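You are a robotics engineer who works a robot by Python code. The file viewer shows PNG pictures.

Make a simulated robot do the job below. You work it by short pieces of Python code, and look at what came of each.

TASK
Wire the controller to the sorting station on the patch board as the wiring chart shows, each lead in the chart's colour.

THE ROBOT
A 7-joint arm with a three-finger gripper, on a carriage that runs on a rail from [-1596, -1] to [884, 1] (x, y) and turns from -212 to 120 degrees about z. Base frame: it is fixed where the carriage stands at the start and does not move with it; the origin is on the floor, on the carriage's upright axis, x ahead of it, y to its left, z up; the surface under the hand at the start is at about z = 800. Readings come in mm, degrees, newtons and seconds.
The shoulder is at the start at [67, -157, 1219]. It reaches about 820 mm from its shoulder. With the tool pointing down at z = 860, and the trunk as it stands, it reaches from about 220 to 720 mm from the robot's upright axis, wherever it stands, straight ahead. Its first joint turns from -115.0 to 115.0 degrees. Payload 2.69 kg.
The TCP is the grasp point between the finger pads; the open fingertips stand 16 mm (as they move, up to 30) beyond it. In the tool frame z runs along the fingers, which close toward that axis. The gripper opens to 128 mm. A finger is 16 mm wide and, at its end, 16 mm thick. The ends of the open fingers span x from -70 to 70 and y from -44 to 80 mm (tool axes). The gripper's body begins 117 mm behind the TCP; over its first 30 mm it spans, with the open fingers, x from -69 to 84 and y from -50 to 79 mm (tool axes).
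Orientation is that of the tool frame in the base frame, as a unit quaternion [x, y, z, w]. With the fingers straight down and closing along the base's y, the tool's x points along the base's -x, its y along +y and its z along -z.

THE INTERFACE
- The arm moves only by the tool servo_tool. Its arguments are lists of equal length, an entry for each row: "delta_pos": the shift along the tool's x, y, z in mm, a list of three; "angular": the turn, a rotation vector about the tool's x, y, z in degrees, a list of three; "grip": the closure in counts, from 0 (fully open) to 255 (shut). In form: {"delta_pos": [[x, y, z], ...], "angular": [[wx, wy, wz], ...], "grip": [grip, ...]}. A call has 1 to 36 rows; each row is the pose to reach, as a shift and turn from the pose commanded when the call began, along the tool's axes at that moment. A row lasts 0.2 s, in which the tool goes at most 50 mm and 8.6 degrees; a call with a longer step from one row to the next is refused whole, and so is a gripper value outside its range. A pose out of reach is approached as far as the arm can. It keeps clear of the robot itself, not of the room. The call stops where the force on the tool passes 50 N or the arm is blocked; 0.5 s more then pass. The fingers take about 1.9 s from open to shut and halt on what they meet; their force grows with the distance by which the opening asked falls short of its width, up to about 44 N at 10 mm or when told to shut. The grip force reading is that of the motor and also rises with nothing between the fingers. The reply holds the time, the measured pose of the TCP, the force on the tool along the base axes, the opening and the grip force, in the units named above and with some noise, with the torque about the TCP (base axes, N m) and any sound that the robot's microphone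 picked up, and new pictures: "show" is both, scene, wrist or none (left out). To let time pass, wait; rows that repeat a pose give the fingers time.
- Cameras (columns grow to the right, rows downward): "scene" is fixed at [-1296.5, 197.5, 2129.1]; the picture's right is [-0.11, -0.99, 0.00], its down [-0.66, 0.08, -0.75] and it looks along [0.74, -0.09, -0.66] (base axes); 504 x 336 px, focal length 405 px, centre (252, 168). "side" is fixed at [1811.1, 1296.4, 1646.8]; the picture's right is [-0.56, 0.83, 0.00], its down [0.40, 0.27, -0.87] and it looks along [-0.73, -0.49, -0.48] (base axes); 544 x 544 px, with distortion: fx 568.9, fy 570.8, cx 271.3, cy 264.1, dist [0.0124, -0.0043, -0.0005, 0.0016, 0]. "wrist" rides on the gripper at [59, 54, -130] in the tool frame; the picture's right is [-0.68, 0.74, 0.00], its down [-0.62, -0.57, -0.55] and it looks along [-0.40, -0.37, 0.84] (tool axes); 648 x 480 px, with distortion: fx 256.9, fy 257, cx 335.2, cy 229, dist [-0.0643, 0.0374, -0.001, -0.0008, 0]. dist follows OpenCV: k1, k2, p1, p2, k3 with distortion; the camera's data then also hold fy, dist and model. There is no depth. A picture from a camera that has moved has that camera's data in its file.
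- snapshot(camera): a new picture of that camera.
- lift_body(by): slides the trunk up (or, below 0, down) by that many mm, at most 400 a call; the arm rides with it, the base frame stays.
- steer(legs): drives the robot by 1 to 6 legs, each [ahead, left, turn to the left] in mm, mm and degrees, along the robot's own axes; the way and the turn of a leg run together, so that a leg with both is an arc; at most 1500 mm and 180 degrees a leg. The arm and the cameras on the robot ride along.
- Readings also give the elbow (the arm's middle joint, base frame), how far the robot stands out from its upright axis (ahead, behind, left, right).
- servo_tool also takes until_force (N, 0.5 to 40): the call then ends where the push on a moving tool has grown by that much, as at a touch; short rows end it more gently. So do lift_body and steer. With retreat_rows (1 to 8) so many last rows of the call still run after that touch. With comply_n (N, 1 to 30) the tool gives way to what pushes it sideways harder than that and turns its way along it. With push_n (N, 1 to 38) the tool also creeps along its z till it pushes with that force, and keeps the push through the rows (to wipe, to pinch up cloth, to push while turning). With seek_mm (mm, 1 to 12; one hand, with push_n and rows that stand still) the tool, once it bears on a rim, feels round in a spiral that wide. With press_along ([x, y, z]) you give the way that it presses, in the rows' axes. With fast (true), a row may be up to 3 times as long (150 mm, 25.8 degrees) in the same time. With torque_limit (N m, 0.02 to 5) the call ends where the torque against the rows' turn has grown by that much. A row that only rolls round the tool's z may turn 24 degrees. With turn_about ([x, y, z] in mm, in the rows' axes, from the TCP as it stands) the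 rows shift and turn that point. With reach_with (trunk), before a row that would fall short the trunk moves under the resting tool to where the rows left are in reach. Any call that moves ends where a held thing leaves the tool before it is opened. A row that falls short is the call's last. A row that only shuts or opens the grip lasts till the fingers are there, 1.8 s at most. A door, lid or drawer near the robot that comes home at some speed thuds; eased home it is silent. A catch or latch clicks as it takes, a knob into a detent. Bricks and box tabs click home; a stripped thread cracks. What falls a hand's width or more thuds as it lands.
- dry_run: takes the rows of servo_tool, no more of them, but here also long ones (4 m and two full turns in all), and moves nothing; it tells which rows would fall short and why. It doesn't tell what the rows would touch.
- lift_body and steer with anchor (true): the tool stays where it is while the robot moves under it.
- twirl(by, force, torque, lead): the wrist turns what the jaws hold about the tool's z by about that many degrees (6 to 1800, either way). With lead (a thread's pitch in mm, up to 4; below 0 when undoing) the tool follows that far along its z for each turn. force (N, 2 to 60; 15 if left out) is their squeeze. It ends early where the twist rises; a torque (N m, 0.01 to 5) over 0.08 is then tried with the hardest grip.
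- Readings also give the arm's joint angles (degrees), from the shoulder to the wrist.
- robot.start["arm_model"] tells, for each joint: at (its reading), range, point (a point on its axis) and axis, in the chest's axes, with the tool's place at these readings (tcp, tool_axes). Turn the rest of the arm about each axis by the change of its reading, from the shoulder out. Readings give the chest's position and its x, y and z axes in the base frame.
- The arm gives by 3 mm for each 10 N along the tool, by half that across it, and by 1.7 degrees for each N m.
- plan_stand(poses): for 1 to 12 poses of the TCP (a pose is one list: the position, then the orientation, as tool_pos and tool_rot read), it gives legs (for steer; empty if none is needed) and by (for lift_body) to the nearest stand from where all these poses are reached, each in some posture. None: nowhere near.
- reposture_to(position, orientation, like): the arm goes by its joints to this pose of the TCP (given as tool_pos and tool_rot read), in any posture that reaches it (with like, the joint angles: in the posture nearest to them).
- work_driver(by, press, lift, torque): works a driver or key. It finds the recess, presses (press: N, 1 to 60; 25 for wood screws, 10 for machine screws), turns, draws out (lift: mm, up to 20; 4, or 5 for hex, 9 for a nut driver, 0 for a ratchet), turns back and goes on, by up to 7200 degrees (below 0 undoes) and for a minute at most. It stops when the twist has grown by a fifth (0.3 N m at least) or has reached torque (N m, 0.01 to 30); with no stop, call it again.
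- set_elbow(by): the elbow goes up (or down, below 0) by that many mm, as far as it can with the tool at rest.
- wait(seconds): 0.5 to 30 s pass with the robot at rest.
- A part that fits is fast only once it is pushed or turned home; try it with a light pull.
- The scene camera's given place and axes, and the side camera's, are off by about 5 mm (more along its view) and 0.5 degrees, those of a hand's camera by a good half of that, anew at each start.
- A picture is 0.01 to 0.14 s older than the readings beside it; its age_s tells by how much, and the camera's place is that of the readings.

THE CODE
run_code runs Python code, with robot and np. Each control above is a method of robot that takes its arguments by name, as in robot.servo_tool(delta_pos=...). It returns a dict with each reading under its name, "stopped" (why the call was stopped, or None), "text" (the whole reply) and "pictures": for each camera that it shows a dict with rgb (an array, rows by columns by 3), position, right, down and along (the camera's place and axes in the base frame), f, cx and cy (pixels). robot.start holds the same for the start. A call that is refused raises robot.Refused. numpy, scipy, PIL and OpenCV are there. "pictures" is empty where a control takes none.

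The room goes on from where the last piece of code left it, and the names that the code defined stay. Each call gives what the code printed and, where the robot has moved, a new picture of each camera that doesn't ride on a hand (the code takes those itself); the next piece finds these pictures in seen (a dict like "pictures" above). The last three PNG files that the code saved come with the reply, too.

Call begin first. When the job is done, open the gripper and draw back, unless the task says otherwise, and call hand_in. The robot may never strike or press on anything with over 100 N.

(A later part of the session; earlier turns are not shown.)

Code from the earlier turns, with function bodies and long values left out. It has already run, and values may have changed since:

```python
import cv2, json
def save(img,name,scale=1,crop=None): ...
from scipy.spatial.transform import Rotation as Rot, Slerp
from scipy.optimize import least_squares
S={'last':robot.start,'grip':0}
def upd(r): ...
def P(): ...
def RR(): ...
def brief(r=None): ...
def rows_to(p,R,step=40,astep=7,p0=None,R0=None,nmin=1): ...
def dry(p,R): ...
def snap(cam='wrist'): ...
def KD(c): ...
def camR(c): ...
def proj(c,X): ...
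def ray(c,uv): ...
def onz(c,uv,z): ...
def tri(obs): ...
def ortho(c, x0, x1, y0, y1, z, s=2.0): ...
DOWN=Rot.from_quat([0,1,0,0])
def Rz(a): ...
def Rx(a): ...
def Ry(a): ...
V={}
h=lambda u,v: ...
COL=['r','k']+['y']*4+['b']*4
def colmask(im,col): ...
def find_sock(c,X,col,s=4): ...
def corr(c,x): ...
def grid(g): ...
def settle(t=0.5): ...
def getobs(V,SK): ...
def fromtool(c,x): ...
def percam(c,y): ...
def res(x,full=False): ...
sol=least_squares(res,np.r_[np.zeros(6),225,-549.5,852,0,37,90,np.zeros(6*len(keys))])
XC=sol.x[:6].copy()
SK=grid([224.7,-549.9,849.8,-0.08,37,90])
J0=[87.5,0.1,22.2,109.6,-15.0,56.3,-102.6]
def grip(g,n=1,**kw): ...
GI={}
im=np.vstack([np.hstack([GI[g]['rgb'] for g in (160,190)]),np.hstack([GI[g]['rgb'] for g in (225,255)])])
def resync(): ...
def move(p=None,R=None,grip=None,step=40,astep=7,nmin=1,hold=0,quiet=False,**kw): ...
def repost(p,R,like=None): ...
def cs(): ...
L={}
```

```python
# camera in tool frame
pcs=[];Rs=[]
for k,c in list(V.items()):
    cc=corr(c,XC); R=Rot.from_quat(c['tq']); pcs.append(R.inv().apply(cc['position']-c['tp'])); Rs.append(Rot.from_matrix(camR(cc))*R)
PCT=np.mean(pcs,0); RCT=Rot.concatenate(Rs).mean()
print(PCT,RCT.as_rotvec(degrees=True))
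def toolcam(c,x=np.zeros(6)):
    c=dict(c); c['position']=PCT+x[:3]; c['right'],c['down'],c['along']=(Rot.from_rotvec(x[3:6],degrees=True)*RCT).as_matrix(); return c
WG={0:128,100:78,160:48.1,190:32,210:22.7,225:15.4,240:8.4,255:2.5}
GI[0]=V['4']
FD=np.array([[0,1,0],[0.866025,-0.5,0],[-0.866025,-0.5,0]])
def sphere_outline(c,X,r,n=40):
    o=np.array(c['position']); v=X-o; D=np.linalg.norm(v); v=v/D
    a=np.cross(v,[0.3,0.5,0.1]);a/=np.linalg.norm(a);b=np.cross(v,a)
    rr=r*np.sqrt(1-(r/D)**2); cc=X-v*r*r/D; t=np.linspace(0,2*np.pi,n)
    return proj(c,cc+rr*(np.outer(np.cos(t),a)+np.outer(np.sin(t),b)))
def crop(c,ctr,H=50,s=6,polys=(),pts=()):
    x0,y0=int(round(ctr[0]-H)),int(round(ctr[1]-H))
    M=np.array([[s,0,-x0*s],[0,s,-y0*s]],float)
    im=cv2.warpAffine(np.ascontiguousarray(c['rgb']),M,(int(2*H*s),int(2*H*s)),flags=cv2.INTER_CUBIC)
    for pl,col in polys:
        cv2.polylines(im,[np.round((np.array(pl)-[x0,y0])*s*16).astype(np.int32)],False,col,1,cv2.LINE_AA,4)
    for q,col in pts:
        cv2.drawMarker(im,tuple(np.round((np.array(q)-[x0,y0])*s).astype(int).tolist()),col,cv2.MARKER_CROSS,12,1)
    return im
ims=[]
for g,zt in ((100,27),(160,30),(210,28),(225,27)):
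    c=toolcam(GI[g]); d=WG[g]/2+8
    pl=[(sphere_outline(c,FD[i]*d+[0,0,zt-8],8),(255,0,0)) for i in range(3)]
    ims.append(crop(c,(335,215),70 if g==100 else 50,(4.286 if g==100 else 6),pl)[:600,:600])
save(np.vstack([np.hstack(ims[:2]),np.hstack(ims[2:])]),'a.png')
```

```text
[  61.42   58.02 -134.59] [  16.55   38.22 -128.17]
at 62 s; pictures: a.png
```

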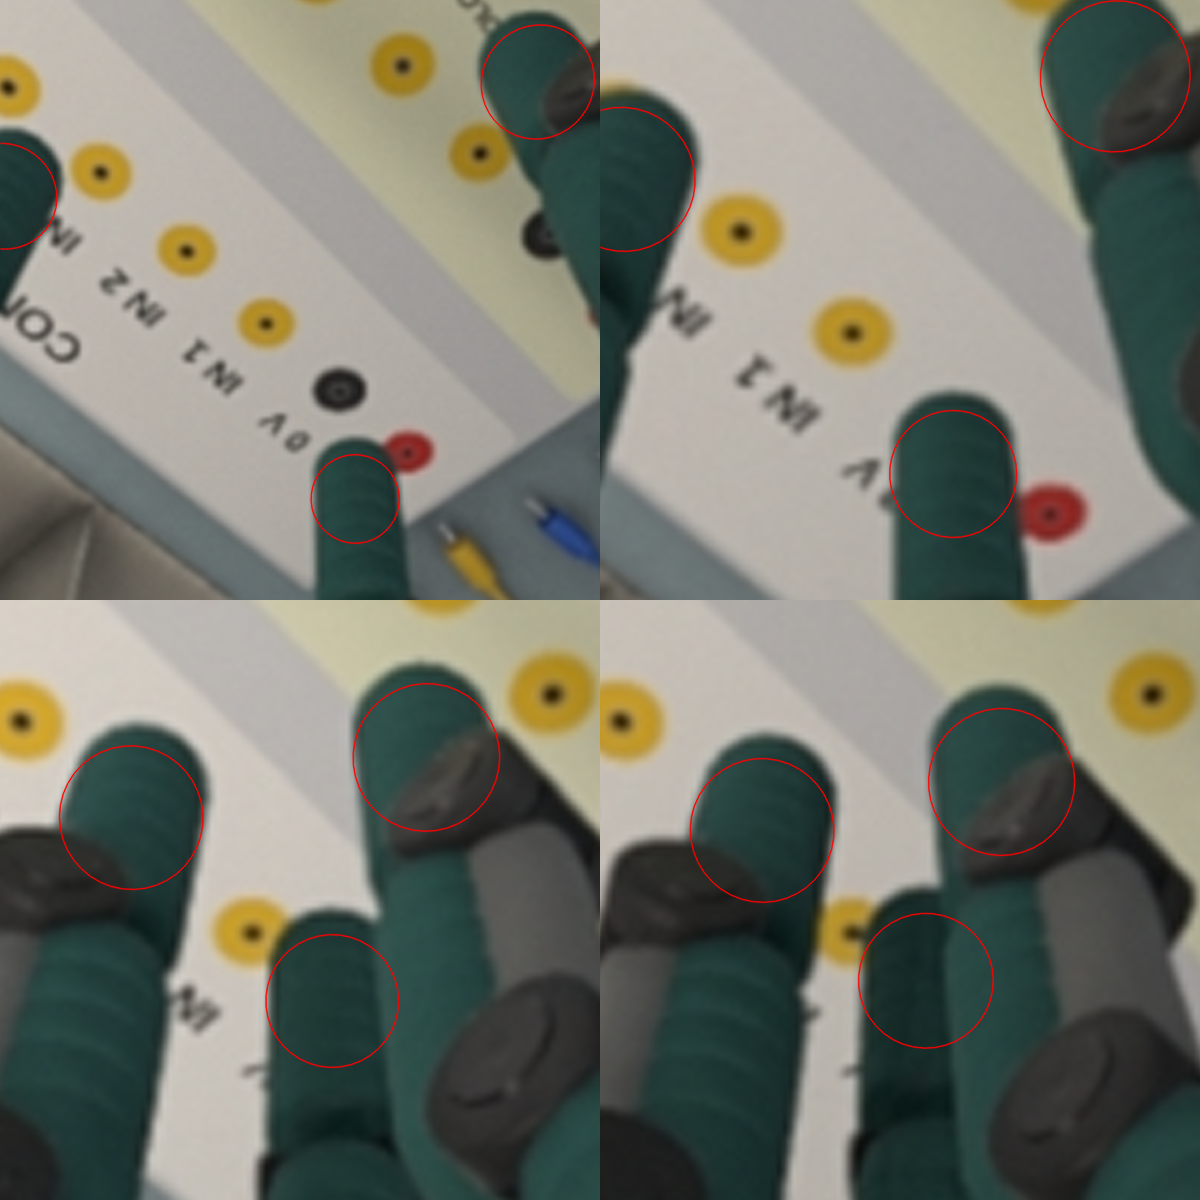

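```python
AM=robot.start['arm_model']; AT=np.array(AM['at']); JP=np.array(AM['point'],float); JA=np.array(AM['axis'],float); JA/=np.linalg.norm(JA,axis=1)[:,None]; JR=np.array(AM['range'],float)
TA=np.array(AM['tool_axes'],float).T; u_,s_,vt_=np.linalg.svd(TA); TA=u_@vt_
def rodr(a,t):
    K=np.array([[0,-a[2],a[1]],[a[2],0,-a[0]],[-a[1],a[0],0]]); return np.eye(3)+np.sin(t)*K+(1-np.cos(t))*K@K
def chest(r=None):
    r=r or S['last']; return np.array(r['chest position'],float),np.array(r['chest axes'],float).T
def fk(q,ch=None):
    cp,cR=ch or chest()
    R=cR.copy(); t=cp.copy(); pts=[]; ax=[]
    for i in range(7):
        pts.append(R@JP[i]+t); ax.append(R@JA[i])
        Ri=rodr(JA[i],np.radians(q[i]-AT[i])); t=t+R@(JP[i]-Ri@JP[i]); R=R@Ri
    return R@np.array(AM['tcp'])+t,R@TA,np.array(pts),np.array(ax)
def ik(p,R,q0,ch=None,it=60,qpref=None):
    q=np.array(q0,float); Rm=R.as_matrix()
    for _ in range(it):
        t,M,pts,ax=fk(q,ch)
        e=np.r_[(p-t)/200,Rot.from_matrix(Rm@M.T).as_rotvec()]
        if np.linalg.norm(e)<2e-4: return q,True
        Jm=np.vstack([np.cross(ax,t-pts).T/200,ax.T])
        dq=Jm.T@np.linalg.solve(Jm@Jm.T+1e-3*np.eye(6),e)
        dq*=min(1,0.4/np.abs(dq).max())
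        q=np.clip(q+np.degrees(dq),JR[:,0],JR[:,1])
    return q,False
t,M,_,_=fk(S['last']['joint angles']); print(t,P(),(Rot.from_matrix(M).inv()*RR()).as_rotvec(degrees=True))
def touch(d,F=3,dist=30,step=1.0,back=0):
    d=np.array(d,float); d/=np.linalg.norm(d)
    n=min(36,int(np.ceil(dist/step)))
    D=[(S['cR'].inv().apply(d*dist*(i+1)/n)).tolist() for i in range(n)]
    r=upd(robot.servo_tool(delta_pos=D,angular=[[0,0,0]]*n,grip=[S['grip']]*n,until_force=F))
    if r['stopped']: resync()
    else: S['cp']=S['cp']+d*dist
    return r
move([300,-450,960]); move([150,-420,900],grip=225); 
r=touch([0,0,-1],3,30); brief(); print(r['text']); settle(); brief(); print(S['last']['mean force'])
cT=cs()
move(S['cp']+[0,0,25]); brief()
move([150,-345,900]); move([150,-345,845]); r=touch([0,0,-1],3,30); brief(); settle(); brief(); print(S['last']['mean force'])
move(S['cp']+[0,0,100]); brief()
```

```text
[ 371.36 -579.43  951.07] [ 371.4 -579.7  950.2] [-0.04  0.01  0.03]
t 69.5 pos [150.2, -420.4, 878.2] q [0.381, 0.924, 0.0, 0.001] F [0.3, 0.4, -0.5] w 14.8 gf 0.1 J [28.4, 69.7, 55.0, 110.4, -3.3, 16.8, -58.3] stop stopped in row 23: the force on the tool changed by as much as was asked; the commanded pose now lies on the row's line, as far along as the tool got
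clock: 69.5
tool_pos: [150.2, -420.4, 878.2]
tool_rot: [0.381, 0.924, 0.0, 0.001]
wrist_force: [0.3, 0.4, -0.5]
ft_torque: [0.0, 0.02, 0.01]
grip_width: 14.8
grip_force: 0.1
joint angles: [28.4, 69.7, 55.0, 110.4, -3.3, 16.8, -58.3]
elbow: [162.0, -329.1, 1375.2]
joints allow a turn about the tool's z of: [230.0, -120.0]
trunk travel left (down, up): [-856.0, 134.0]
robot x, y, heading: [-2.1, 1.6, -0.0]
stands out: [1094.0, 1806.0, 218.0, 490.0]
chest position: [-0.4, -0.7, 1238.6]
chest axes: [[1.0, 0.0, 0.0], [0.0, 1.0, -0.0001], [0.0, 0.0001, 1.0]]
stopped in row 23: the force on the tool changed by as much as was asked; the commanded pose now lies on the row's line, as far along as the tool got
t 70.0 pos [150.2, -420.5, 878.2] q [0.382, 0.924, -0.001, 0.002] F [-0.6, -0.7, 0.7] w 14.8 gf 0.1 J [28.4, 69.7, 55.0, 110.4, -3.2, 16.8, -58.4] stop None
[0.17, -0.07, 0.13]
t 71.8 pos [149.5, -419.7, 903.9] q [0.381, 0.925, 0.0, 0.003] F [0.2, 0.4, -0.4] w 14.8 gf 0.1 J [28.6, 69.6, 50.4, 112.2, -4.2, 20.0, -59.2] stop None
t 78.1 pos [148.9, -343.5, 827.8] q [0.381, 0.925, -0.001, 0.002] F [0.0, -1.1, 0.4] w 14.8 gf 0.1 J [17.0, 84.8, 56.2, 121.2, 4.8, 3.0, -63.1] stop stopped in row 20: the force on the tool changed by as much as was asked; the commanded pose now lies on the row's line, as far along as the tool got
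t 78.6 pos [149.0, -343.5, 827.9] q [0.381, 0.925, -0.001, 0.002] F [-0.3, 0.3, -0.4] w 14.8 gf 0.0 J [17.0, 84.8, 56.2, 121.2, 4.8, 3.0, -63.2] stop None
[-0.14, -0.1, 0.14]
t 79.8 pos [151.0, -345.1, 926.4] q [0.381, 0.925, 0.0, 0.002] F [0.6, 0.0, -0.4] w 14.8 gf 0.1 J [20.3, 81.0, 35.7, 128.0, -3.8, 18.7, -62.0] stop None
at 80 s; pictures: scene, side
```

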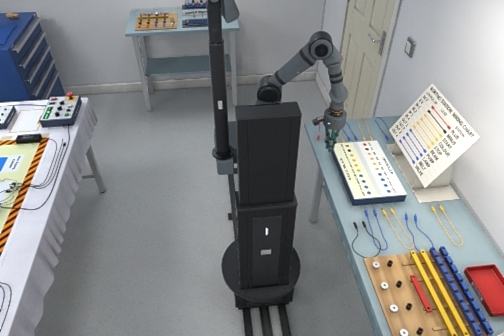

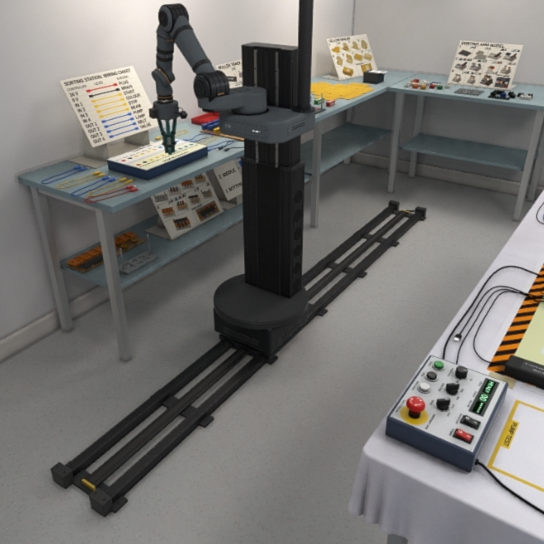

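```python
UP=np.array([0,0,1.])
def unit(v): v=np.array(v,float); return v/np.linalg.norm(v)
def graspR(a,n,beta):
    # a: plug axis (towards pin), n: side on which the hand leans
    a=unit(a); n=unit(np.array(n,float)-a*np.dot(a,n)); b=np.radians(beta)
    z=np.sin(b)*a-np.cos(b)*n; y=np.cos(b)*a+np.sin(b)*n
    return Rot.from_matrix(np.array([np.cross(y,z),y,z]).T)
def mkchest(x,h=0,z=1238.4): return np.array([x,0,z]),Rz(h).as_matrix()
def sols(p,R,ch,n=40,seed=0):
    rng=np.random.default_rng(seed); out=[]
    for i in range(n):
        q0=rng.uniform(JR[:,0],JR[:,1]); q0[:4]=[rng.uniform(20,110),rng.uniform(-40,60),40,90]
        q,ok=ik(np.array(p,float),R,q0,ch)
        if ok: out.append(q)
    return out
def margin(q): return np.min(np.minimum(q-JR[:,0],JR[:,1]-q))
BETA=62
def best(p,R,ch,n=30):
    ss=sols(p,R,ch,n); out=[]
    for sg in (1,-1):
        c=[q for q in ss if q[5]*sg>0]
        if c: out.append(np.round(min(c,key=lambda q:abs(q[1]-15)-min(margin(q),30))).tolist())
    return out
for z in (1238,1100):
    print('chest z',z)
    print('pick +x',best([365,-400,825],graspR([-1,0,0],UP,BETA),mkchest(350,0,z)))
    print('pick +x far',best([345,-620,825],graspR([-1,0,0],UP,BETA),mkchest(450,0,z)))
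    print('pick -x',best([-215,-450,825],graspR([1,0,0],UP,BETA),mkchest(-350,0,z)))
    for nm,n in (('-x',[-1,0,0]),('+x',[1,0,0]),('+y',[0,1,0]),('-y',[0,-1,0])):
        for y in (-550,-460):
            print('ins',nm,y,best(np.array([225,y,895])+np.array(n)*20,graspR(-UP,n,BETA),mkchest(165,0,z)))
```

```text
chest z 1238
pick +x [[51.0, 19.0, 92.0, 94.0, -92.0, 71.0, -103.0], [41.0, 33.0, 92.0, 91.0, 124.0, -72.0, 113.0]]
pick +x far []
pick -x [[93.0, 26.0, 93.0, 83.0, 38.0, 75.0, -107.0], [98.0, 18.0, 93.0, 84.0, -97.0, -74.0, 113.0]]
ins -x -550 [[94.0, 16.0, 65.0, 86.0, 24.0, 54.0, 115.0], [86.0, 27.0, 66.0, 84.0, -129.0, -56.0, -36.0]]
ins -x -460 [[95.0, 19.0, 57.0, 114.0, 42.0, 38.0, 96.0], [89.0, 28.0, 57.0, 112.0, -122.0, -40.0, -62.0]]
ins +x -550 [[58.0, 22.0, 65.0, 85.0, -56.0, 51.0, 31.0], [65.0, 13.0, 64.0, 87.0, 151.0, -50.0, -120.0]]
ins +x -460 [[60.0, 17.0, 57.0, 114.0, -71.0, 36.0, 63.0], [64.0, 12.0, 57.0, 115.0, 128.0, -36.0, -97.0]]
ins +y -550 [[77.0, 21.0, 54.0, 136.0, 162.0, 44.0, 76.0], [74.0, 26.0, 54.0, 135.0, 3.0, -43.0, -82.0]]
ins +y -460 [[46.0, 73.0, 55.0, 142.0, 147.0, 50.0, 65.0], [38.0, 82.0, 54.0, 137.0, -12.0, -44.0, -87.0]]
ins -y -550 []
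ins -y -460 [[79.0, 15.0, 71.0, 70.0, -25.0, 80.0, 65.0], [76.0, 18.0, 71.0, 69.0, -159.0, -81.0, -70.0]]
chest z 1100
pick +x [[53.0, 16.0, 65.0, 119.0, -90.0, 71.0, -106.0], [40.0, 34.0, 65.0, 115.0, 126.0, -73.0, 111.0]]
pick +x far [[77.0, 7.0, 81.0, 57.0, -92.0, 87.0, -159.0], [73.0, 12.0, 82.0, 56.0, 138.0, -86.0, 71.0]]
pick -x [[98.0, 18.0, 66.0, 110.0, 40.0, 76.0, -107.0], [86.0, 36.0, 67.0, 105.0, -103.0, -79.0, 120.0]]
ins -x -550 [[94.0, 15.0, 45.0, 90.0, 12.0, 70.0, 122.0], [85.0, 27.0, 46.0, 87.0, -130.0, -73.0, -19.0]]
ins -x -460 [[93.0, 23.0, 33.0, 116.0, 18.0, 58.0, 113.0], [91.0, 25.0, 33.0, 116.0, -131.0, -58.0, -36.0]]
ins +x -550 [[64.0, 14.0, 44.0, 90.0, -52.0, 66.0, 15.0]]
ins +x -460 [[56.0, 23.0, 33.0, 116.0, -55.0, 52.0, 30.0], [65.0, 10.0, 32.0, 118.0, 155.0, -53.0, -119.0]]
ins +y -550 [[79.0, 19.0, 22.0, 140.0, 158.0, 12.0, 100.0], [83.0, 11.0, 22.0, 141.0, -9.0, -12.0, -79.0]]
ins +y -460 [[48.0, 70.0, 19.0, 147.0, 124.0, 20.0, 109.0], [49.0, 70.0, 19.0, 147.0, -45.0, -20.0, -62.0]]
ins -y -550 []
ins -y -460 [[78.0, 16.0, 52.0, 73.0, -32.0, 99.0, 56.0], [70.0, 27.0, 54.0, 69.0, -151.0, -102.0, -64.0]]
at 80 s; pictures: none, as the robot has not moved
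```

```python
from scipy.optimize import minimize
# plug model: s=0 at the body's front face, pin to +13, body to -26, relief to -37
def ring(c0,a,r,n=20):
    u=unit(np.cross(a,[0.13,0.21,0.97]) if abs(a[2])<0.8 else np.cross(a,[1,0,0])); v=np.cross(a,u); t=np.linspace(0,2*np.pi,n,endpoint=False)
    return c0+r*(np.outer(np.cos(t),u)+np.outer(np.sin(t),v))
def hull(c,X0,a,segs):
    pts=proj(c,np.vstack([ring(X0+a*s,a,r) for s,r in segs])).astype(np.float32)
    return cv2.convexHull(pts)[:,0]
BODY=[(0,4.6),(-1.2,5.5),(-26,5.5)]; REL=[(-26,3.6),(-37,2.4)]; PIN=[(0,1.8),(10.5,1.8),(13,0.7)]
def plug_polys(c,X0,a,col=(0,255,0)):
    out=[]
    for sg in (BODY,REL,PIN):
        h=hull(c,X0,a,sg); out.append((np.vstack([h,h[:1]]),col))
    return out
def softmask(rgb,col):
    f=rgb.astype(float); r,g,b=f[...,0],f[...,1],f[...,2]
    if col=='r': return np.clip((r-g)/100,0,1)
    if col=='b': return np.clip((b-np.maximum(g,r)-8)/50,0,1)
    if col=='y': return np.clip((r-b+10)/120,0,1)
    if col=='k': return np.clip((95-f.max(2))/45,0,1)*np.clip(1-(g-r-8)/12,0,1)
def fit_plug(c,col,xy,ang,z=805.5,search=8):
    # xy: body centre guess, ang: direction of pin in degrees
    uv=proj(c,[xy[0],xy[1],z])[0]; H=45; s=3
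    x0,y0=int(uv[0]-H),int(uv[1]-H)
    im=cv2.warpAffine(np.ascontiguousarray(c['rgb']),np.array([[s,0,-x0*s],[0,s,-y0*s]],float),(2*H*s,2*H*s),flags=cv2.INTER_CUBIC)
    m=softmask(im,col); m=np.clip(m/max(np.percentile(m,98.5),0.2),0,1)
    def cost(x):
        a=np.array([np.cos(np.radians(x[2])),np.sin(np.radians(x[2])),0]); X0=np.array([x[0],x[1],z])+13*a
        M=np.zeros(m.shape,np.uint8)
        for sg in (BODY,REL):
            cv2.fillConvexPoly(M,np.round((hull(c,X0,a,sg)-[x0,y0])*s*16).astype(np.int32),255,cv2.LINE_AA,4)
        M=cv2.GaussianBlur(M.astype(np.float32)/255,(0,0),2)
        return -np.sum(M*(m-0.45))/max(M.sum(),1)
    cand=[(xy[0]+dx,xy[1]+dy,ang+da) for dx in np.arange(-search,search+1,4) for dy in np.arange(-search,search+1,4) for da in (-15,0,15)]
    x=np.array(min(cand,key=cost),float)
    for sc in (2,0.7):
        o=minimize(cost,x,method='Nelder-Mead',options=dict(initial_simplex=x+np.vstack([np.zeros(3),np.diag([1,1,3.])*sc]),xatol=0.03,fatol=1e-4)); x=o.x
    a=np.array([np.cos(np.radians(x[2])),np.sin(np.radians(x[2])),0]); X0=np.array([x[0],x[1],z])+13*a
    return X0,a,-o.fun
def show_plug(c,X0,a,H=40,s=6):
    return crop(c,proj(c,X0-10*a)[0],H,s,plug_polys(c,X0,a))
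def drive(x,h=None,**kw):
    x0,y0,h0=S['last']['robot x, y, heading']
    dx=x-x0; th=np.radians(h0)
    r=upd(robot.steer(legs=[[dx*np.cos(th),-dx*np.sin(th),0]],**kw)); resync()
    print('drive',r['robot x, y, heading'],r['stopped']); return r
def lift(z,**kw):
    r=upd(robot.lift_body(by=z-S['last']['chest position'][2],**kw)); resync(); print('lift',r['chest position'],r['stopped']); return r
move([100,-460,1040]); brief()
lift(1138); drive(300); brief()
move([380,-430,900],Rz(-45)*DOWN,grip=100); c=cs(); brief()
pa=fit_plug(c,'r',(350,-387),165); pb=fit_plug(c,'r',(362,-350),165)
print(pa,pb)
print(fit_plug(L['f'],'r',(350,-387),165))
save(np.hstack([show_plug(c,*pa[:2]),show_plug(c,*pb[:2])]),'a.png')
```

```text
t 81.3 pos [102.3, -461.9, 1041.3] q [0.382, 0.924, 0.001, 0.003] F [0.9, -0.1, -0.2] w 14.8 gf 0.2 J [40.2, 62.3, 28.4, 101.9, -15.2, 58.2, -73.4] stop None
lift [0.2, -1.0, 1136.9] None
drive [303.5, -1.3, -0.2] None
t 84.6 pos [405.2, -461.7, 970.3] q [0.381, 0.925, -0.001, -0.001] F [0.5, 0.0, -0.6] w 14.8 gf 0.1 J [38.6, 64.1, 28.9, 100.8, -15.5, 58.6, -73.6] stop None
t 86.2 pos [378.4, -429.2, 899.4] q [0.381, 0.925, 0.0, 0.001] F [0.3, 0.0, 0.1] w 77.3 gf 0.0 J [35.5, 72.8, 35.3, 110.2, -10.1, 40.0, -74.0] stop None
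(array([ 339.18, -384.33,  805.5 ]), array([-0.96,  0.29,  0.  ]), np.float64(0.38922480135056364)) (array([ 350.41, -348.1 ,  805.5 ]), array([-0.96,  0.29,  0.  ]), np.float64(0.42541401747287655))
(array([ 338.39, -383.29,  805.5 ]), array([-0.95,  0.3 ,  0.  ]), np.float64(0.406099995464329))
at 86 s; pictures: scene, side, a.png
```

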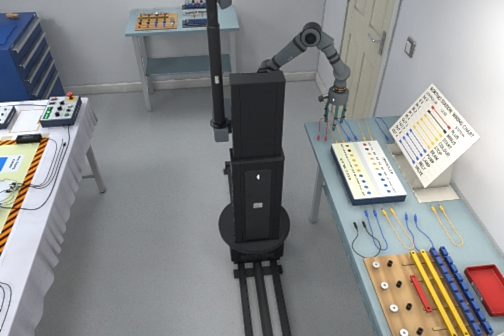

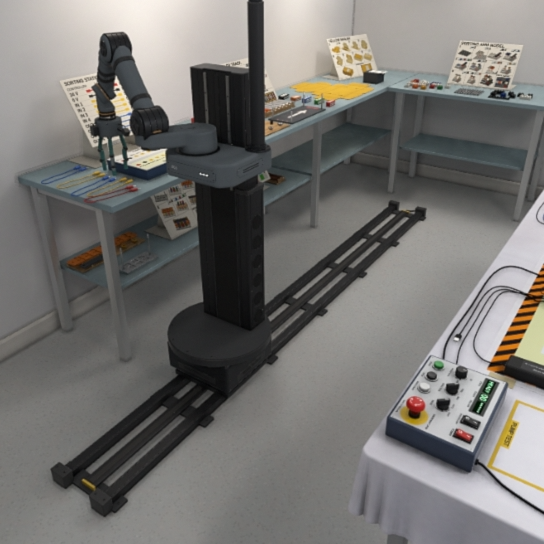

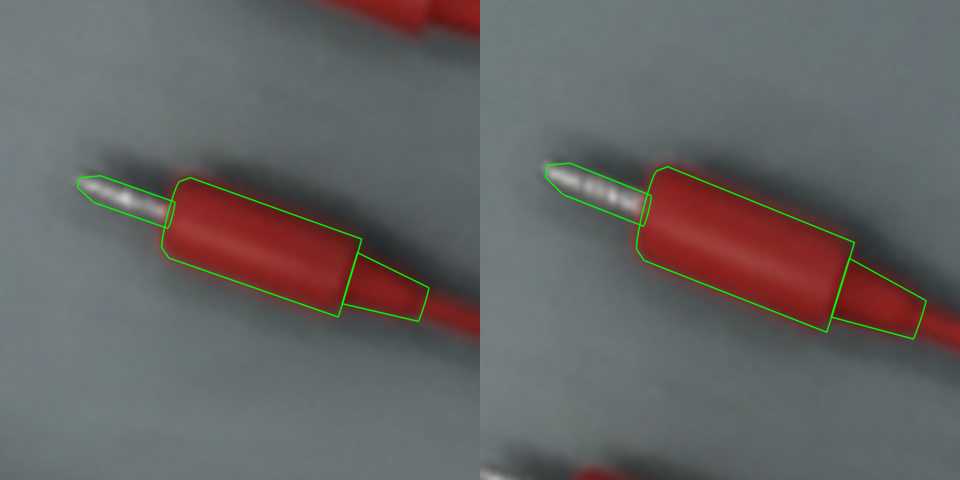

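```python
def ztip(w): return 28+np.interp(w,[2.5,15,22.7,32,48,78,128],[-1.7,0,0.8,1.5,2,0.5,-12])
def Mtool(w): return np.array([0,-(w/2+8)/2,ztip(w)-8])
def pickpose(X0,a,w,h=0,s0=-19.5,beta=None):
    R=graspR(a,UP,beta or BETA); M=X0+a*s0; M[2]=X0[2]+2.5+h
    return M-R.apply(Mtool(w)),R
def simpath(wps,q0=None,ch=None,verbose=True):
    q=np.array(S['last']['joint angles'] if q0 is None else q0,float); t,M,_,_=fk(q,ch); p0,R0=t,Rot.from_matrix(M); mm=999
    for p,R in wps:
        w=(R0.inv()*R).as_rotvec(); n=int(max(np.linalg.norm(p-p0)/25,np.degrees(np.linalg.norm(w))/5))+1
        for i in range(1,n+1):
            q2,ok=ik(p0+(p-p0)*i/n,R0*Rot.from_rotvec(w*i/n),q,ch)
            if not ok or np.abs(q2-q).max()>40:
                if verbose: print('fail',i,n,np.round(q2))
                return None,-1
            q=q2; mm=min(mm,margin(q))
        if verbose: print(np.round(q),round(mm))
        p0,R0=np.array(p,float),R
    return q,mm
X0,a=pa[:2]
p,R=pickpose(X0,a,20.3,60)
simpath([(p,R)]); print(dry(p,R))
```

```text
[  47.   22.   65.   98.  -72.   87. -130.] 39
every row is in reach
at 86 s; pictures: scene, side
```

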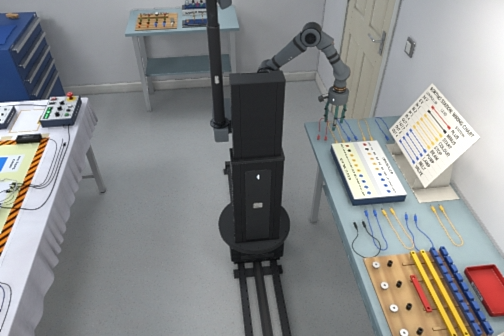

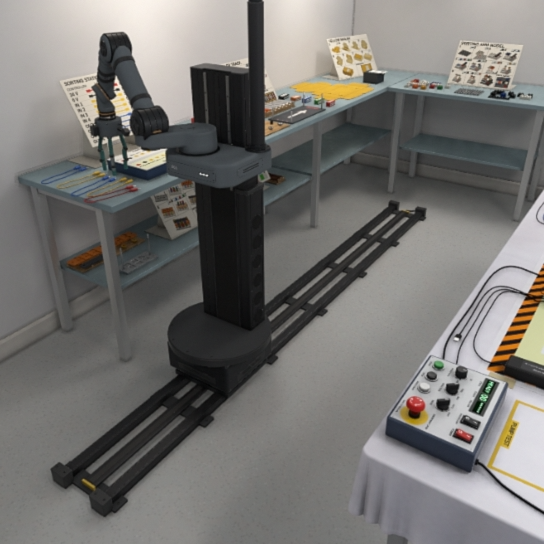

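```python
move(p,R,grip=215); brief()
p,R=pickpose(X0,a,20.3,15); move(p,R,step=15); c=cs(); brief()
o=fit_plug(c,'r',(X0-13*a)[:2],165,search=4); print(o)
def finger_polys(c,w,col=(255,255,0)):
    ct=toolcam(c); return [(sphere_outline(ct,FD[i]*(w/2+8)+[0,0,ztip(w)-8],8),col) for i in range(3)]
save(crop(c,(335,200),70,6,plug_polys(c,X0,a)+finger_polys(c,20.3)),'a.png')
save(c['rgb'],'b.png',1.5)
save(seen['side']['rgb'] if 0 else snap('side')['rgb'],'c.png',5,(0,80,200,240))
```

```text
t 90.4 pos [371.0, -394.2, 884.0] q [-0.51, 0.691, 0.412, -0.305] F [-0.6, -0.2, -1.2] w 19.5 gf 0.1 J [47.6, 20.9, 64.3, 98.8, -71.5, 86.7, -128.9] stop None
t 92.1 pos [371.0, -393.7, 840.1] q [-0.509, 0.691, 0.412, -0.305] F [-0.5, 0.6, 0.1] w 19.5 gf 0.1 J [48.1, 20.2, 72.6, 93.3, -71.0, 84.3, -125.8] stop None
(array([ 321.6, -374.7,  805.5]), array([-0.96,  0.28,  0.  ]), np.float64(-0.14597699620732074))
at 92 s; pictures: scene, side, a.png, b.png, c.png
```

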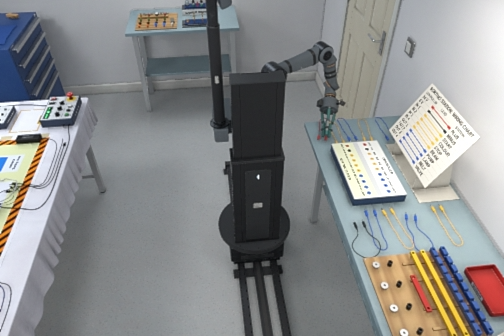

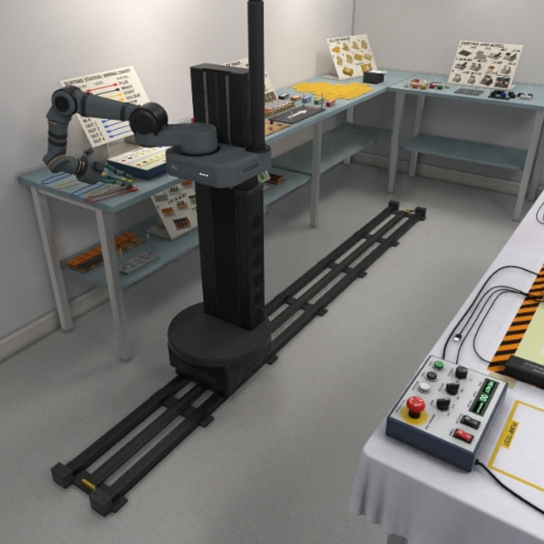

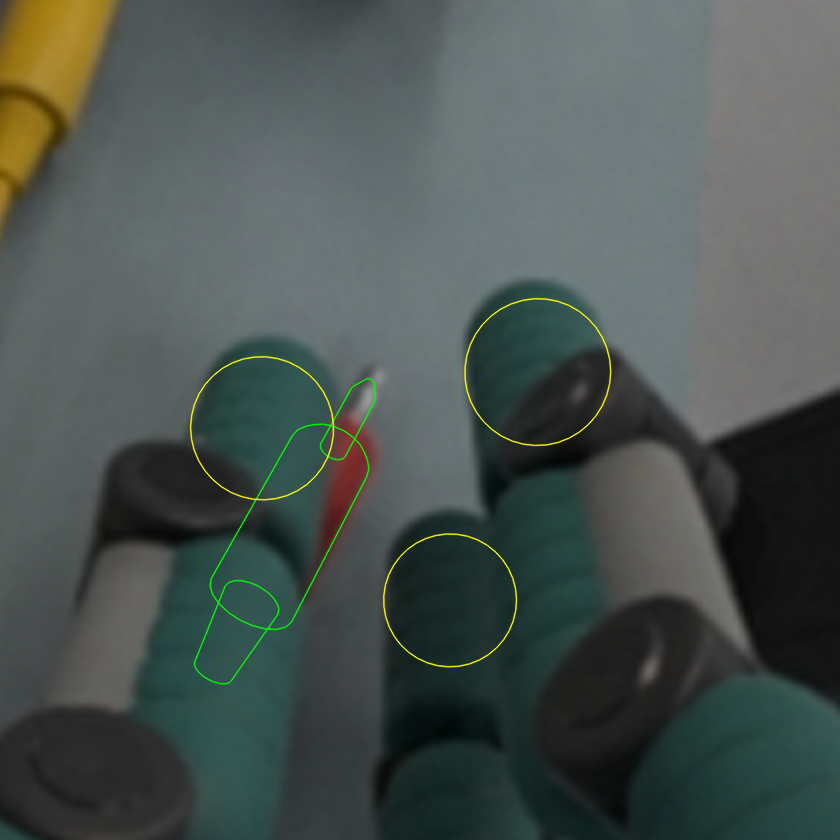

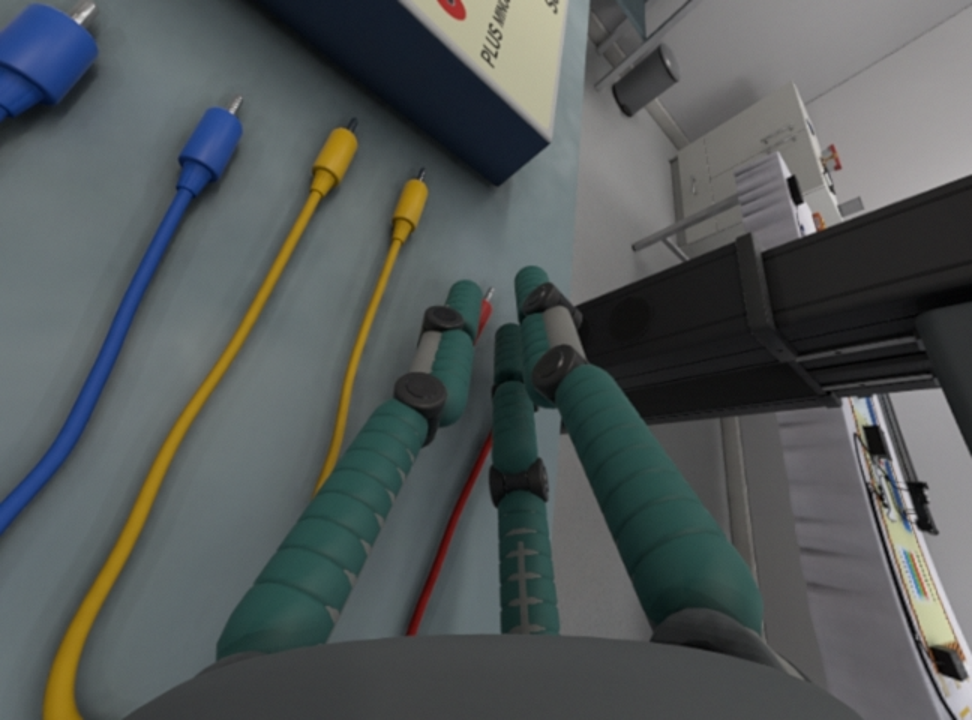

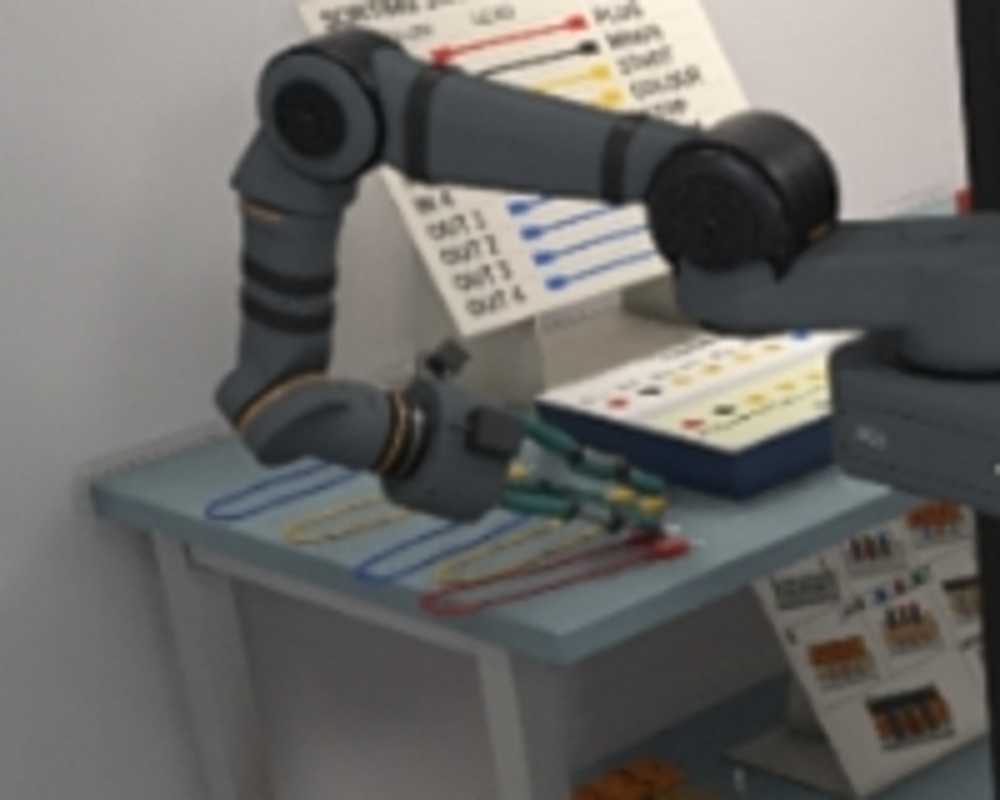

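```python
p0,R=pickpose(X0,a,20.3,0); print(p0)
r=touch([0,0,-1],2.5,22); brief(); c=cs(); brief(); print(S['last']['mean force'])
save(crop(c,(335,200),70,6,plug_polys(c,X0,a)+finger_polys(c,19.5)),'a.png')
```

```text
[ 371.15 -393.95  825.66]
t 95.3 pos [371.3, -393.0, 827.4] q [-0.509, 0.691, 0.413, -0.306] F [0.2, 0.5, 1.1] w 19.5 gf 0.1 J [48.3, 19.9, 74.8, 91.6, -70.9, 83.9, -125.3] stop stopped in row 14: the force on the tool changed by as much as was asked; the commanded pose now lies on the row's line, as far along as the tool got
t 95.8 pos [371.3, -393.0, 827.4] q [-0.509, 0.691, 0.413, -0.306] F [-0.2, 0.0, 1.6] w 19.5 gf 0.0 J [48.3, 19.9, 74.8, 91.6, -70.9, 83.9, -125.3] stop None
[-0.38, 0.11, 1.33]
at 96 s; pictures: scene, side, a.png
```

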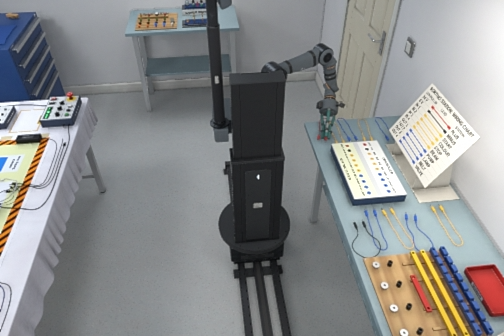

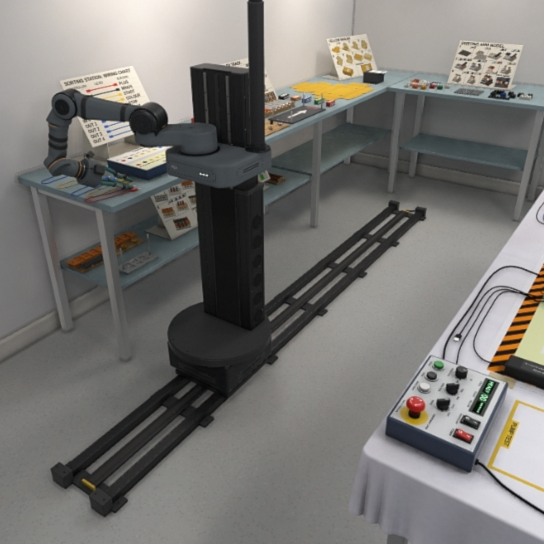

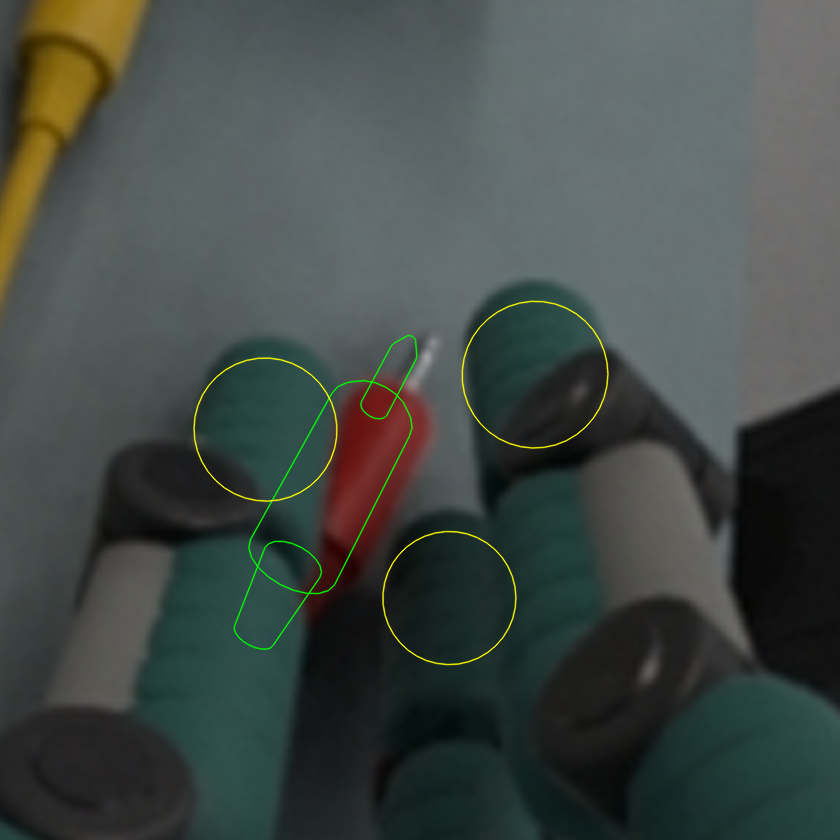

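```python
move(S['cp']+[0,0,-1.2]); brief()
r=grip(255,2); brief(); c1=cs(); brief(); print(S['last']['mean force'])
move(S['cp']+[0,0,25],step=8); c2=cs(); brief()
save(np.hstack([crop(c1,(335,200),50,6,finger_polys(c,15)),crop(c2,(335,200),50,6)]),'a.png')
```

```text
t 96.2 pos [371.4, -392.9, 827.4] q [-0.509, 0.691, 0.413, -0.306] F [0.2, -0.5, 5.4] w 19.5 gf 0.1 J [48.2, 19.9, 74.9, 91.6, -70.9, 83.9, -125.3] stop None
t 101.6 pos [370.6, -394.3, 828.4] q [-0.509, 0.691, 0.413, -0.306] F [0.3, 0.3, 0.7] w 13.5 gf 43.9 J [48.3, 19.9, 75.1, 91.5, -70.9, 83.9, -125.2] stop None
t 102.2 pos [370.6, -394.3, 828.4] q [-0.509, 0.691, 0.413, -0.306] F [-0.9, -0.3, -0.9] w 13.5 gf 43.7 J [48.2, 19.9, 75.1, 91.5, -70.9, 83.9, -125.2] stop None
[0.18, 0.18, -0.11]
t 104.3 pos [369.7, -394.3, 851.9] q [-0.51, 0.69, 0.413, -0.306] F [-0.2, -0.4, -0.3] w 13.5 gf 43.6 J [48.1, 20.1, 70.5, 94.9, -71.1, 84.9, -126.5] stop None
at 104 s; pictures: scene, side, a.png
```

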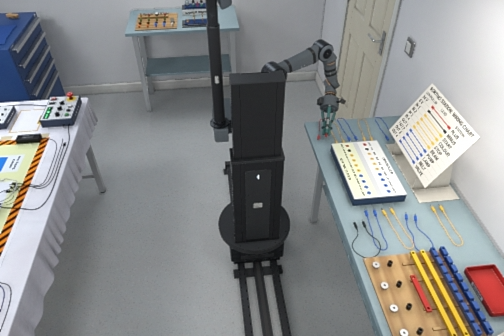

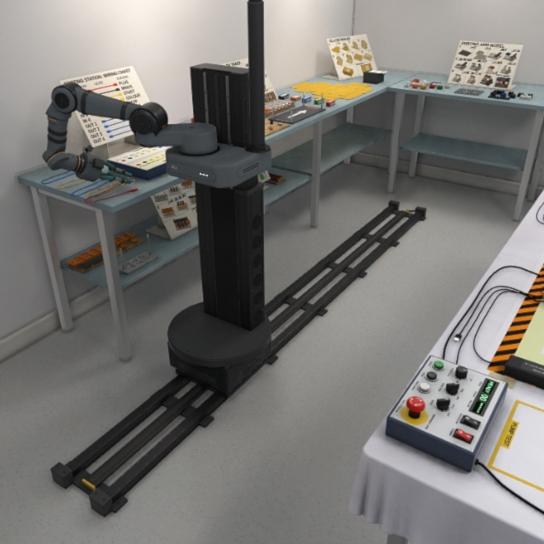

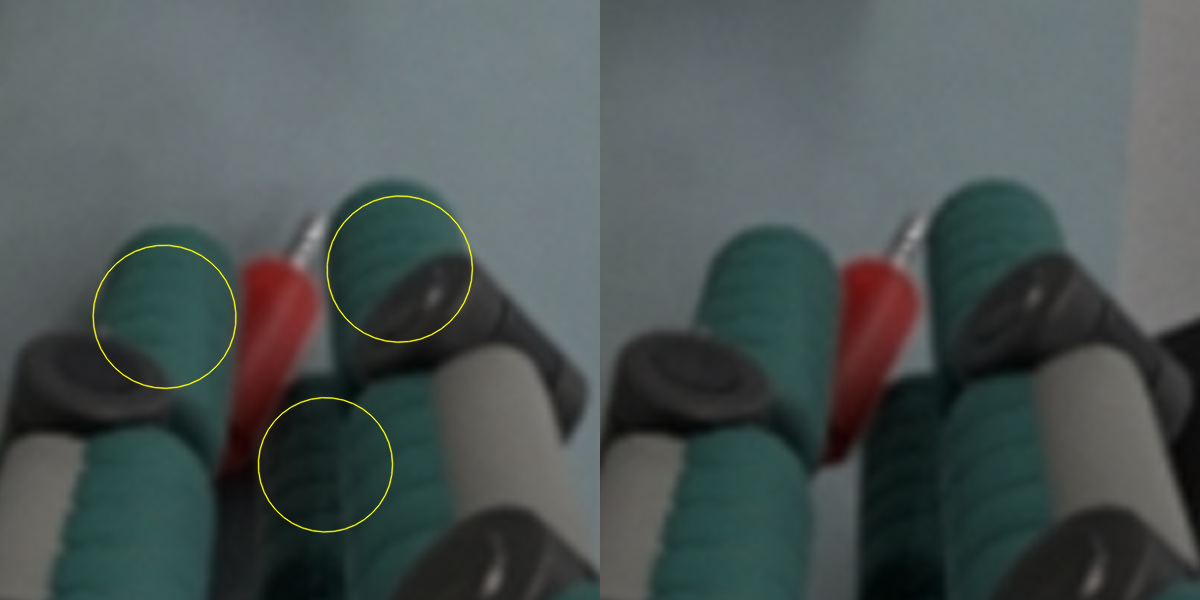

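```python
ct=toolcam(c2); uv=(285+323/6,150+212/6)
d=ray(ct,uv)[0]; o=ct['position']; T=o+d*(-o[0]/d[0]); print('x=0',T)
Xw=onz(c1,uv,805.5)[0]; Rq=Rot.from_quat(c1['tq']); print('table',Rq.inv().apply(Xw-c1['tp']), Xw, X0+13*a)
b=np.radians(BETA); aT=np.array([0,np.cos(b),np.sin(b)]); nT=np.array([0,np.sin(b),-np.cos(b)])
print('nominal',Mtool(13.5)+aT*32.5-nT*4)
save(np.hstack([crop(c2,(330,200),35,9,plug_polys(ct,T-13*aT,aT)),crop(c2,(330,200),35,9)]),'a.png')
def inspose(k,n,T,aT,h=0):
    # pin tip h above socket k
    nT=unit(np.cross([1,0,0],-aT)); 
    n=unit(n); A=np.array([aT,nT,np.cross(aT,nT)]).T; B=np.array([-UP,n,np.cross(-UP,n)]).T
    R=Rot.from_matrix(B@A.T); return SK[k]+UP*h-R.apply(T),R
print(nT,unit(np.cross([1,0,0],-aT)))
for nm,n in (('-x',[-1,0,0]),('-x+y',[-1,1,0]),('+y',[0,1,0]),('+x',[1,0,0])):
    p,R=inspose(0,n,T,aT,40); print(nm,p); simpath([(S['cp']+[0,0,70],S['cR']),(p,R)])
```

```text
x=0 [ 0.    4.58 52.58]
table [-1.6   3.36 54.79] [ 323.39 -378.1   805.5 ] [ 326.74 -380.59  805.5 ]
nominal [ 0.    4.35 50.37]
[ 0.    0.88 -0.47] [ 0.    0.88 -0.47]
-x [ 204.06 -549.9   938.37]
[  48.   20.   58.  101.  -72.   90. -133.] 39
fail 10 19 [  89.    4.   31.  112.  -34.   51. -172.]
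-x+y [ 210.1  -535.3   938.37]
[  48.   20.   58.  101.  -72.   90. -133.] 39
fail 13 19 [  77.   34.   29.  113.  -13.   39. -172.]
+y [ 224.7  -529.26  938.37]
[  48.   20.   58.  101.  -72.   90. -133.] 39
fail 22 23 [  49.   79.   35.  106.   32.   26. -172.]
+x [ 245.34 -549.9   938.37]
[  48.   20.   58.  101.  -72.   90. -133.] 39
[ 39.  64.  53.  70. -51.  64. -11.] 39
at 104 s; pictures: a.png
```

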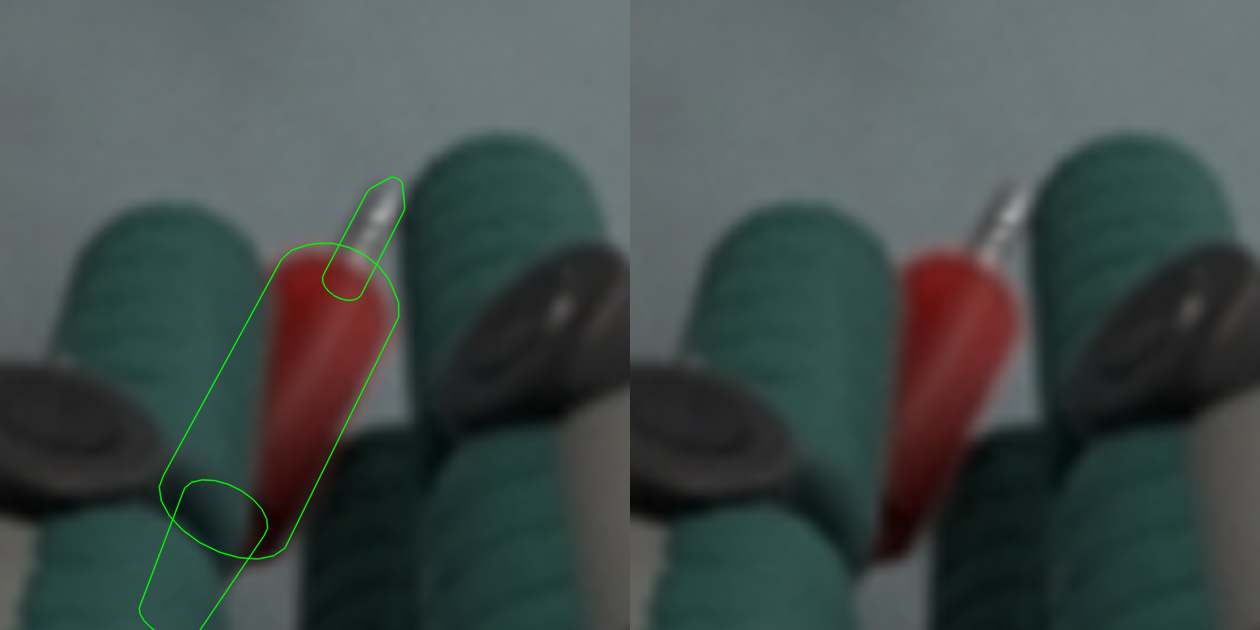

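```python
def ikJ2(p,R,ch,j2,q0):
    q=np.array(q0,float); q[1]=j2; Rm=R.as_matrix()
    lo=JR[:,0].copy(); hi=JR[:,1].copy(); lo[[4,6]]=-999; hi[[4,6]]=999
    for _ in range(60):
        t,M,pts,ax=fk(q,ch)
        e=np.r_[(p-t)/200,Rot.from_matrix(Rm@M.T).as_rotvec()]
        if np.linalg.norm(e)<5e-4:
            q[[4,6]]=(q[[4,6]]+180)%360-180; return q
        Jm=np.vstack([np.cross(ax,t-pts).T/200,ax.T]); Jm[:,1]=0
        dq=Jm.T@np.linalg.solve(Jm@Jm.T+1e-3*np.eye(6),e); dq*=min(1,0.5/np.abs(dq).max())
        q=np.clip(q+np.degrees(dq),lo,hi)
    return None
def branch(p,R,ch,sg=1,j2=20):
    for j5 in (0,-90,90,180):
        for j7 in (-120,0,120):
            q=ikJ2(p,R,ch,j2,[70,j2,50,100,j5,60*sg,j7])
            if q is not None and q[5]*sg>0: return np.round(q).astype(int).tolist()
for k in (0,10):
  for az in (60,90,120):
    n=[np.cos(np.radians(az)),np.sin(np.radians(az)),0]
    p,R=inspose(k,n,T,aT,0)
    for dx in (-350,-200,0,200,350):
        print(k,az,dx,[branch(p,R,mkchest(p[0]-60+dx,0,z)) for z in (1138,1300)])
```

```text
0 60 -350 [[30, 20, 53, 82, -54, 49, -3], [30, 20, 78, 71, -64, 38, 16]]
0 60 -200 [[44, 20, 39, 114, -75, 29, 21], [44, 20, 69, 104, -118, 28, 68]]
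0 60 0 [[68, 20, 32, 134, -130, 20, 60], [68, 20, 67, 123, -167, 43, 88]]
0 60 200 [[95, 20, 33, 130, -171, 13, 79], [95, 20, 67, 119, 174, 39, 81]]
0 60 350 [[110, 20, 40, 111, 77, 6, -179], [110, 20, 69, 101, 159, 21, 90]]
0 90 -350 [[34, 20, 44, 103, -65, 21, -5], [34, 20, 71, 93, -121, 20, 54]]
0 90 -200 [[50, 20, 34, 128, -137, 15, 58], [50, 20, 67, 118, -172, 37, 83]]
0 90 0 [[78, 20, 30, 141, 163, 22, 89], [78, 20, 67, 129, 161, 52, 73]]
0 90 200 [[104, 20, 34, 128, 107, 19, 123], [104, 20, 67, 118, 141, 37, 76]]
0 90 350 [None, None]
0 120 -350 [[42, 20, 40, 111, 55, 1, -148], [42, 20, 69, 101, 172, 21, 86]]
0 120 -200 [[59, 20, 33, 130, 134, 15, 111], [59, 20, 67, 119, 154, 39, 76]]
0 120 0 [[86, 20, 32, 134, 100, 24, 114], [86, 20, 67, 123, 134, 41, 67]]
0 120 200 [[109, 20, 39, 114, 52, 35, 138], [109, 20, 69, 104, 90, 30, 98]]
0 120 350 [None, None]
10 60 -350 [[24, 20, 44, 104, -61, 42, 17], [24, 20, 71, 94, -83, 33, 48]]
10 60 -200 [[38, 20, 32, 134, -98, 28, 52], [38, 20, 67, 123, -142, 39, 96]]
10 60 0 [None, [68, 20, 71, 143, 178, 70, 91]]
10 60 200 [None, [101, 20, 69, 139, 162, 66, 72]]
10 60 350 [None, None]
10 90 -350 [[28, 20, 36, 122, -96, 21, 33], [28, 20, 67, 112, -146, 32, 81]]
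10 90 -200 [None, [45, 20, 69, 136, 178, 60, 87]]
10 90 0 [None, None]
10 90 200 [None, [111, 20, 69, 136, 140, 57, 53]]
10 90 350 [None, None]
10 120 -350 [[36, 20, 33, 131, -175, 14, 82], [36, 20, 67, 120, 173, 41, 80]]
10 120 -200 [None, [56, 20, 69, 139, 153, 65, 63]]
10 120 0 [None, [91, 20, 71, 143, 136, 65, 41]]
10 120 200 [None, None]
10 120 350 [None, None]
at 104 s; pictures: none, as the robot has not moved
```

```python
def board_pose(c,verbose=True):
    c0=c
    for it in range(2):
        ob=[(i,find_sock(c,SK[i],COL[i%10])) for i in range(20)]
        ob=[(i,o[0]) for i,o in ob if o is not None]
        if len(ob)<2:
            if verbose: print('board_pose: only',len(ob)); 
            return c0
        ii=[o[0] for o in ob]; uv=np.array([o[1] for o in ob])
        f=lambda y: np.r_[(proj(percam(c0,y),SK[ii])-uv).ravel()/0.12,y[:3]/1.5,y[3:]/0.12]
        s=least_squares(f,np.zeros(6),loss='soft_l1'); c=percam(c0,s.x)
    if verbose: print('board',ii,'corr',s.x,'rms',np.sqrt(np.mean((f(s.x)[:-6]*0.12)**2)).round(2))
    c['nb']=len(ii)
    return c
def tool_from_cam(c):
    R=Rot.from_matrix(camR(c)).inv()*RCT
    return np.array(c['position'])-R.apply(PCT),R
move(S['cp']+[-20,-20,90],step=25)
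p,R=inspose(0,[1,0,0],T,aT,40); print(dry(p,R))
move(p,R,step=25,astep=6); c=board_pose(cs()); brief()
tp,tR=tool_from_cam(c); print('tip',tp+tR.apply(T)-SK[0],tR.apply(aT))
save(crop(c,(330,200),50,6,plug_polys(toolcam(c),T-13*aT,aT)),'a.png'); save(c['rgb'],'b.png',1.5)
save(snap('side')['rgb'],'c.png',5,(0,60,200,220))
```

```text
every row is in reach
board [0, 1, 3, 4, 5, 6, 7, 8, 10, 11, 12, 13, 14, 15, 16, 17, 18] corr [ 0.45  1.82  0.22  0.01 -0.03  0.08] rms 0.04
t 114.6 pos [244.5, -551.1, 937.6] q [0.683, 0.69, -0.17, -0.17] F [0.1, -0.3, 0.0] w 13.5 gf 43.4 J [38.4, 65.1, 52.9, 69.5, -51.2, 64.9, -12.8] stop None
tip [-0.22 -0.66 40.65] [ 0.  0. -1.]
at 116 s; pictures: scene, side, a.png, b.png, c.png
```

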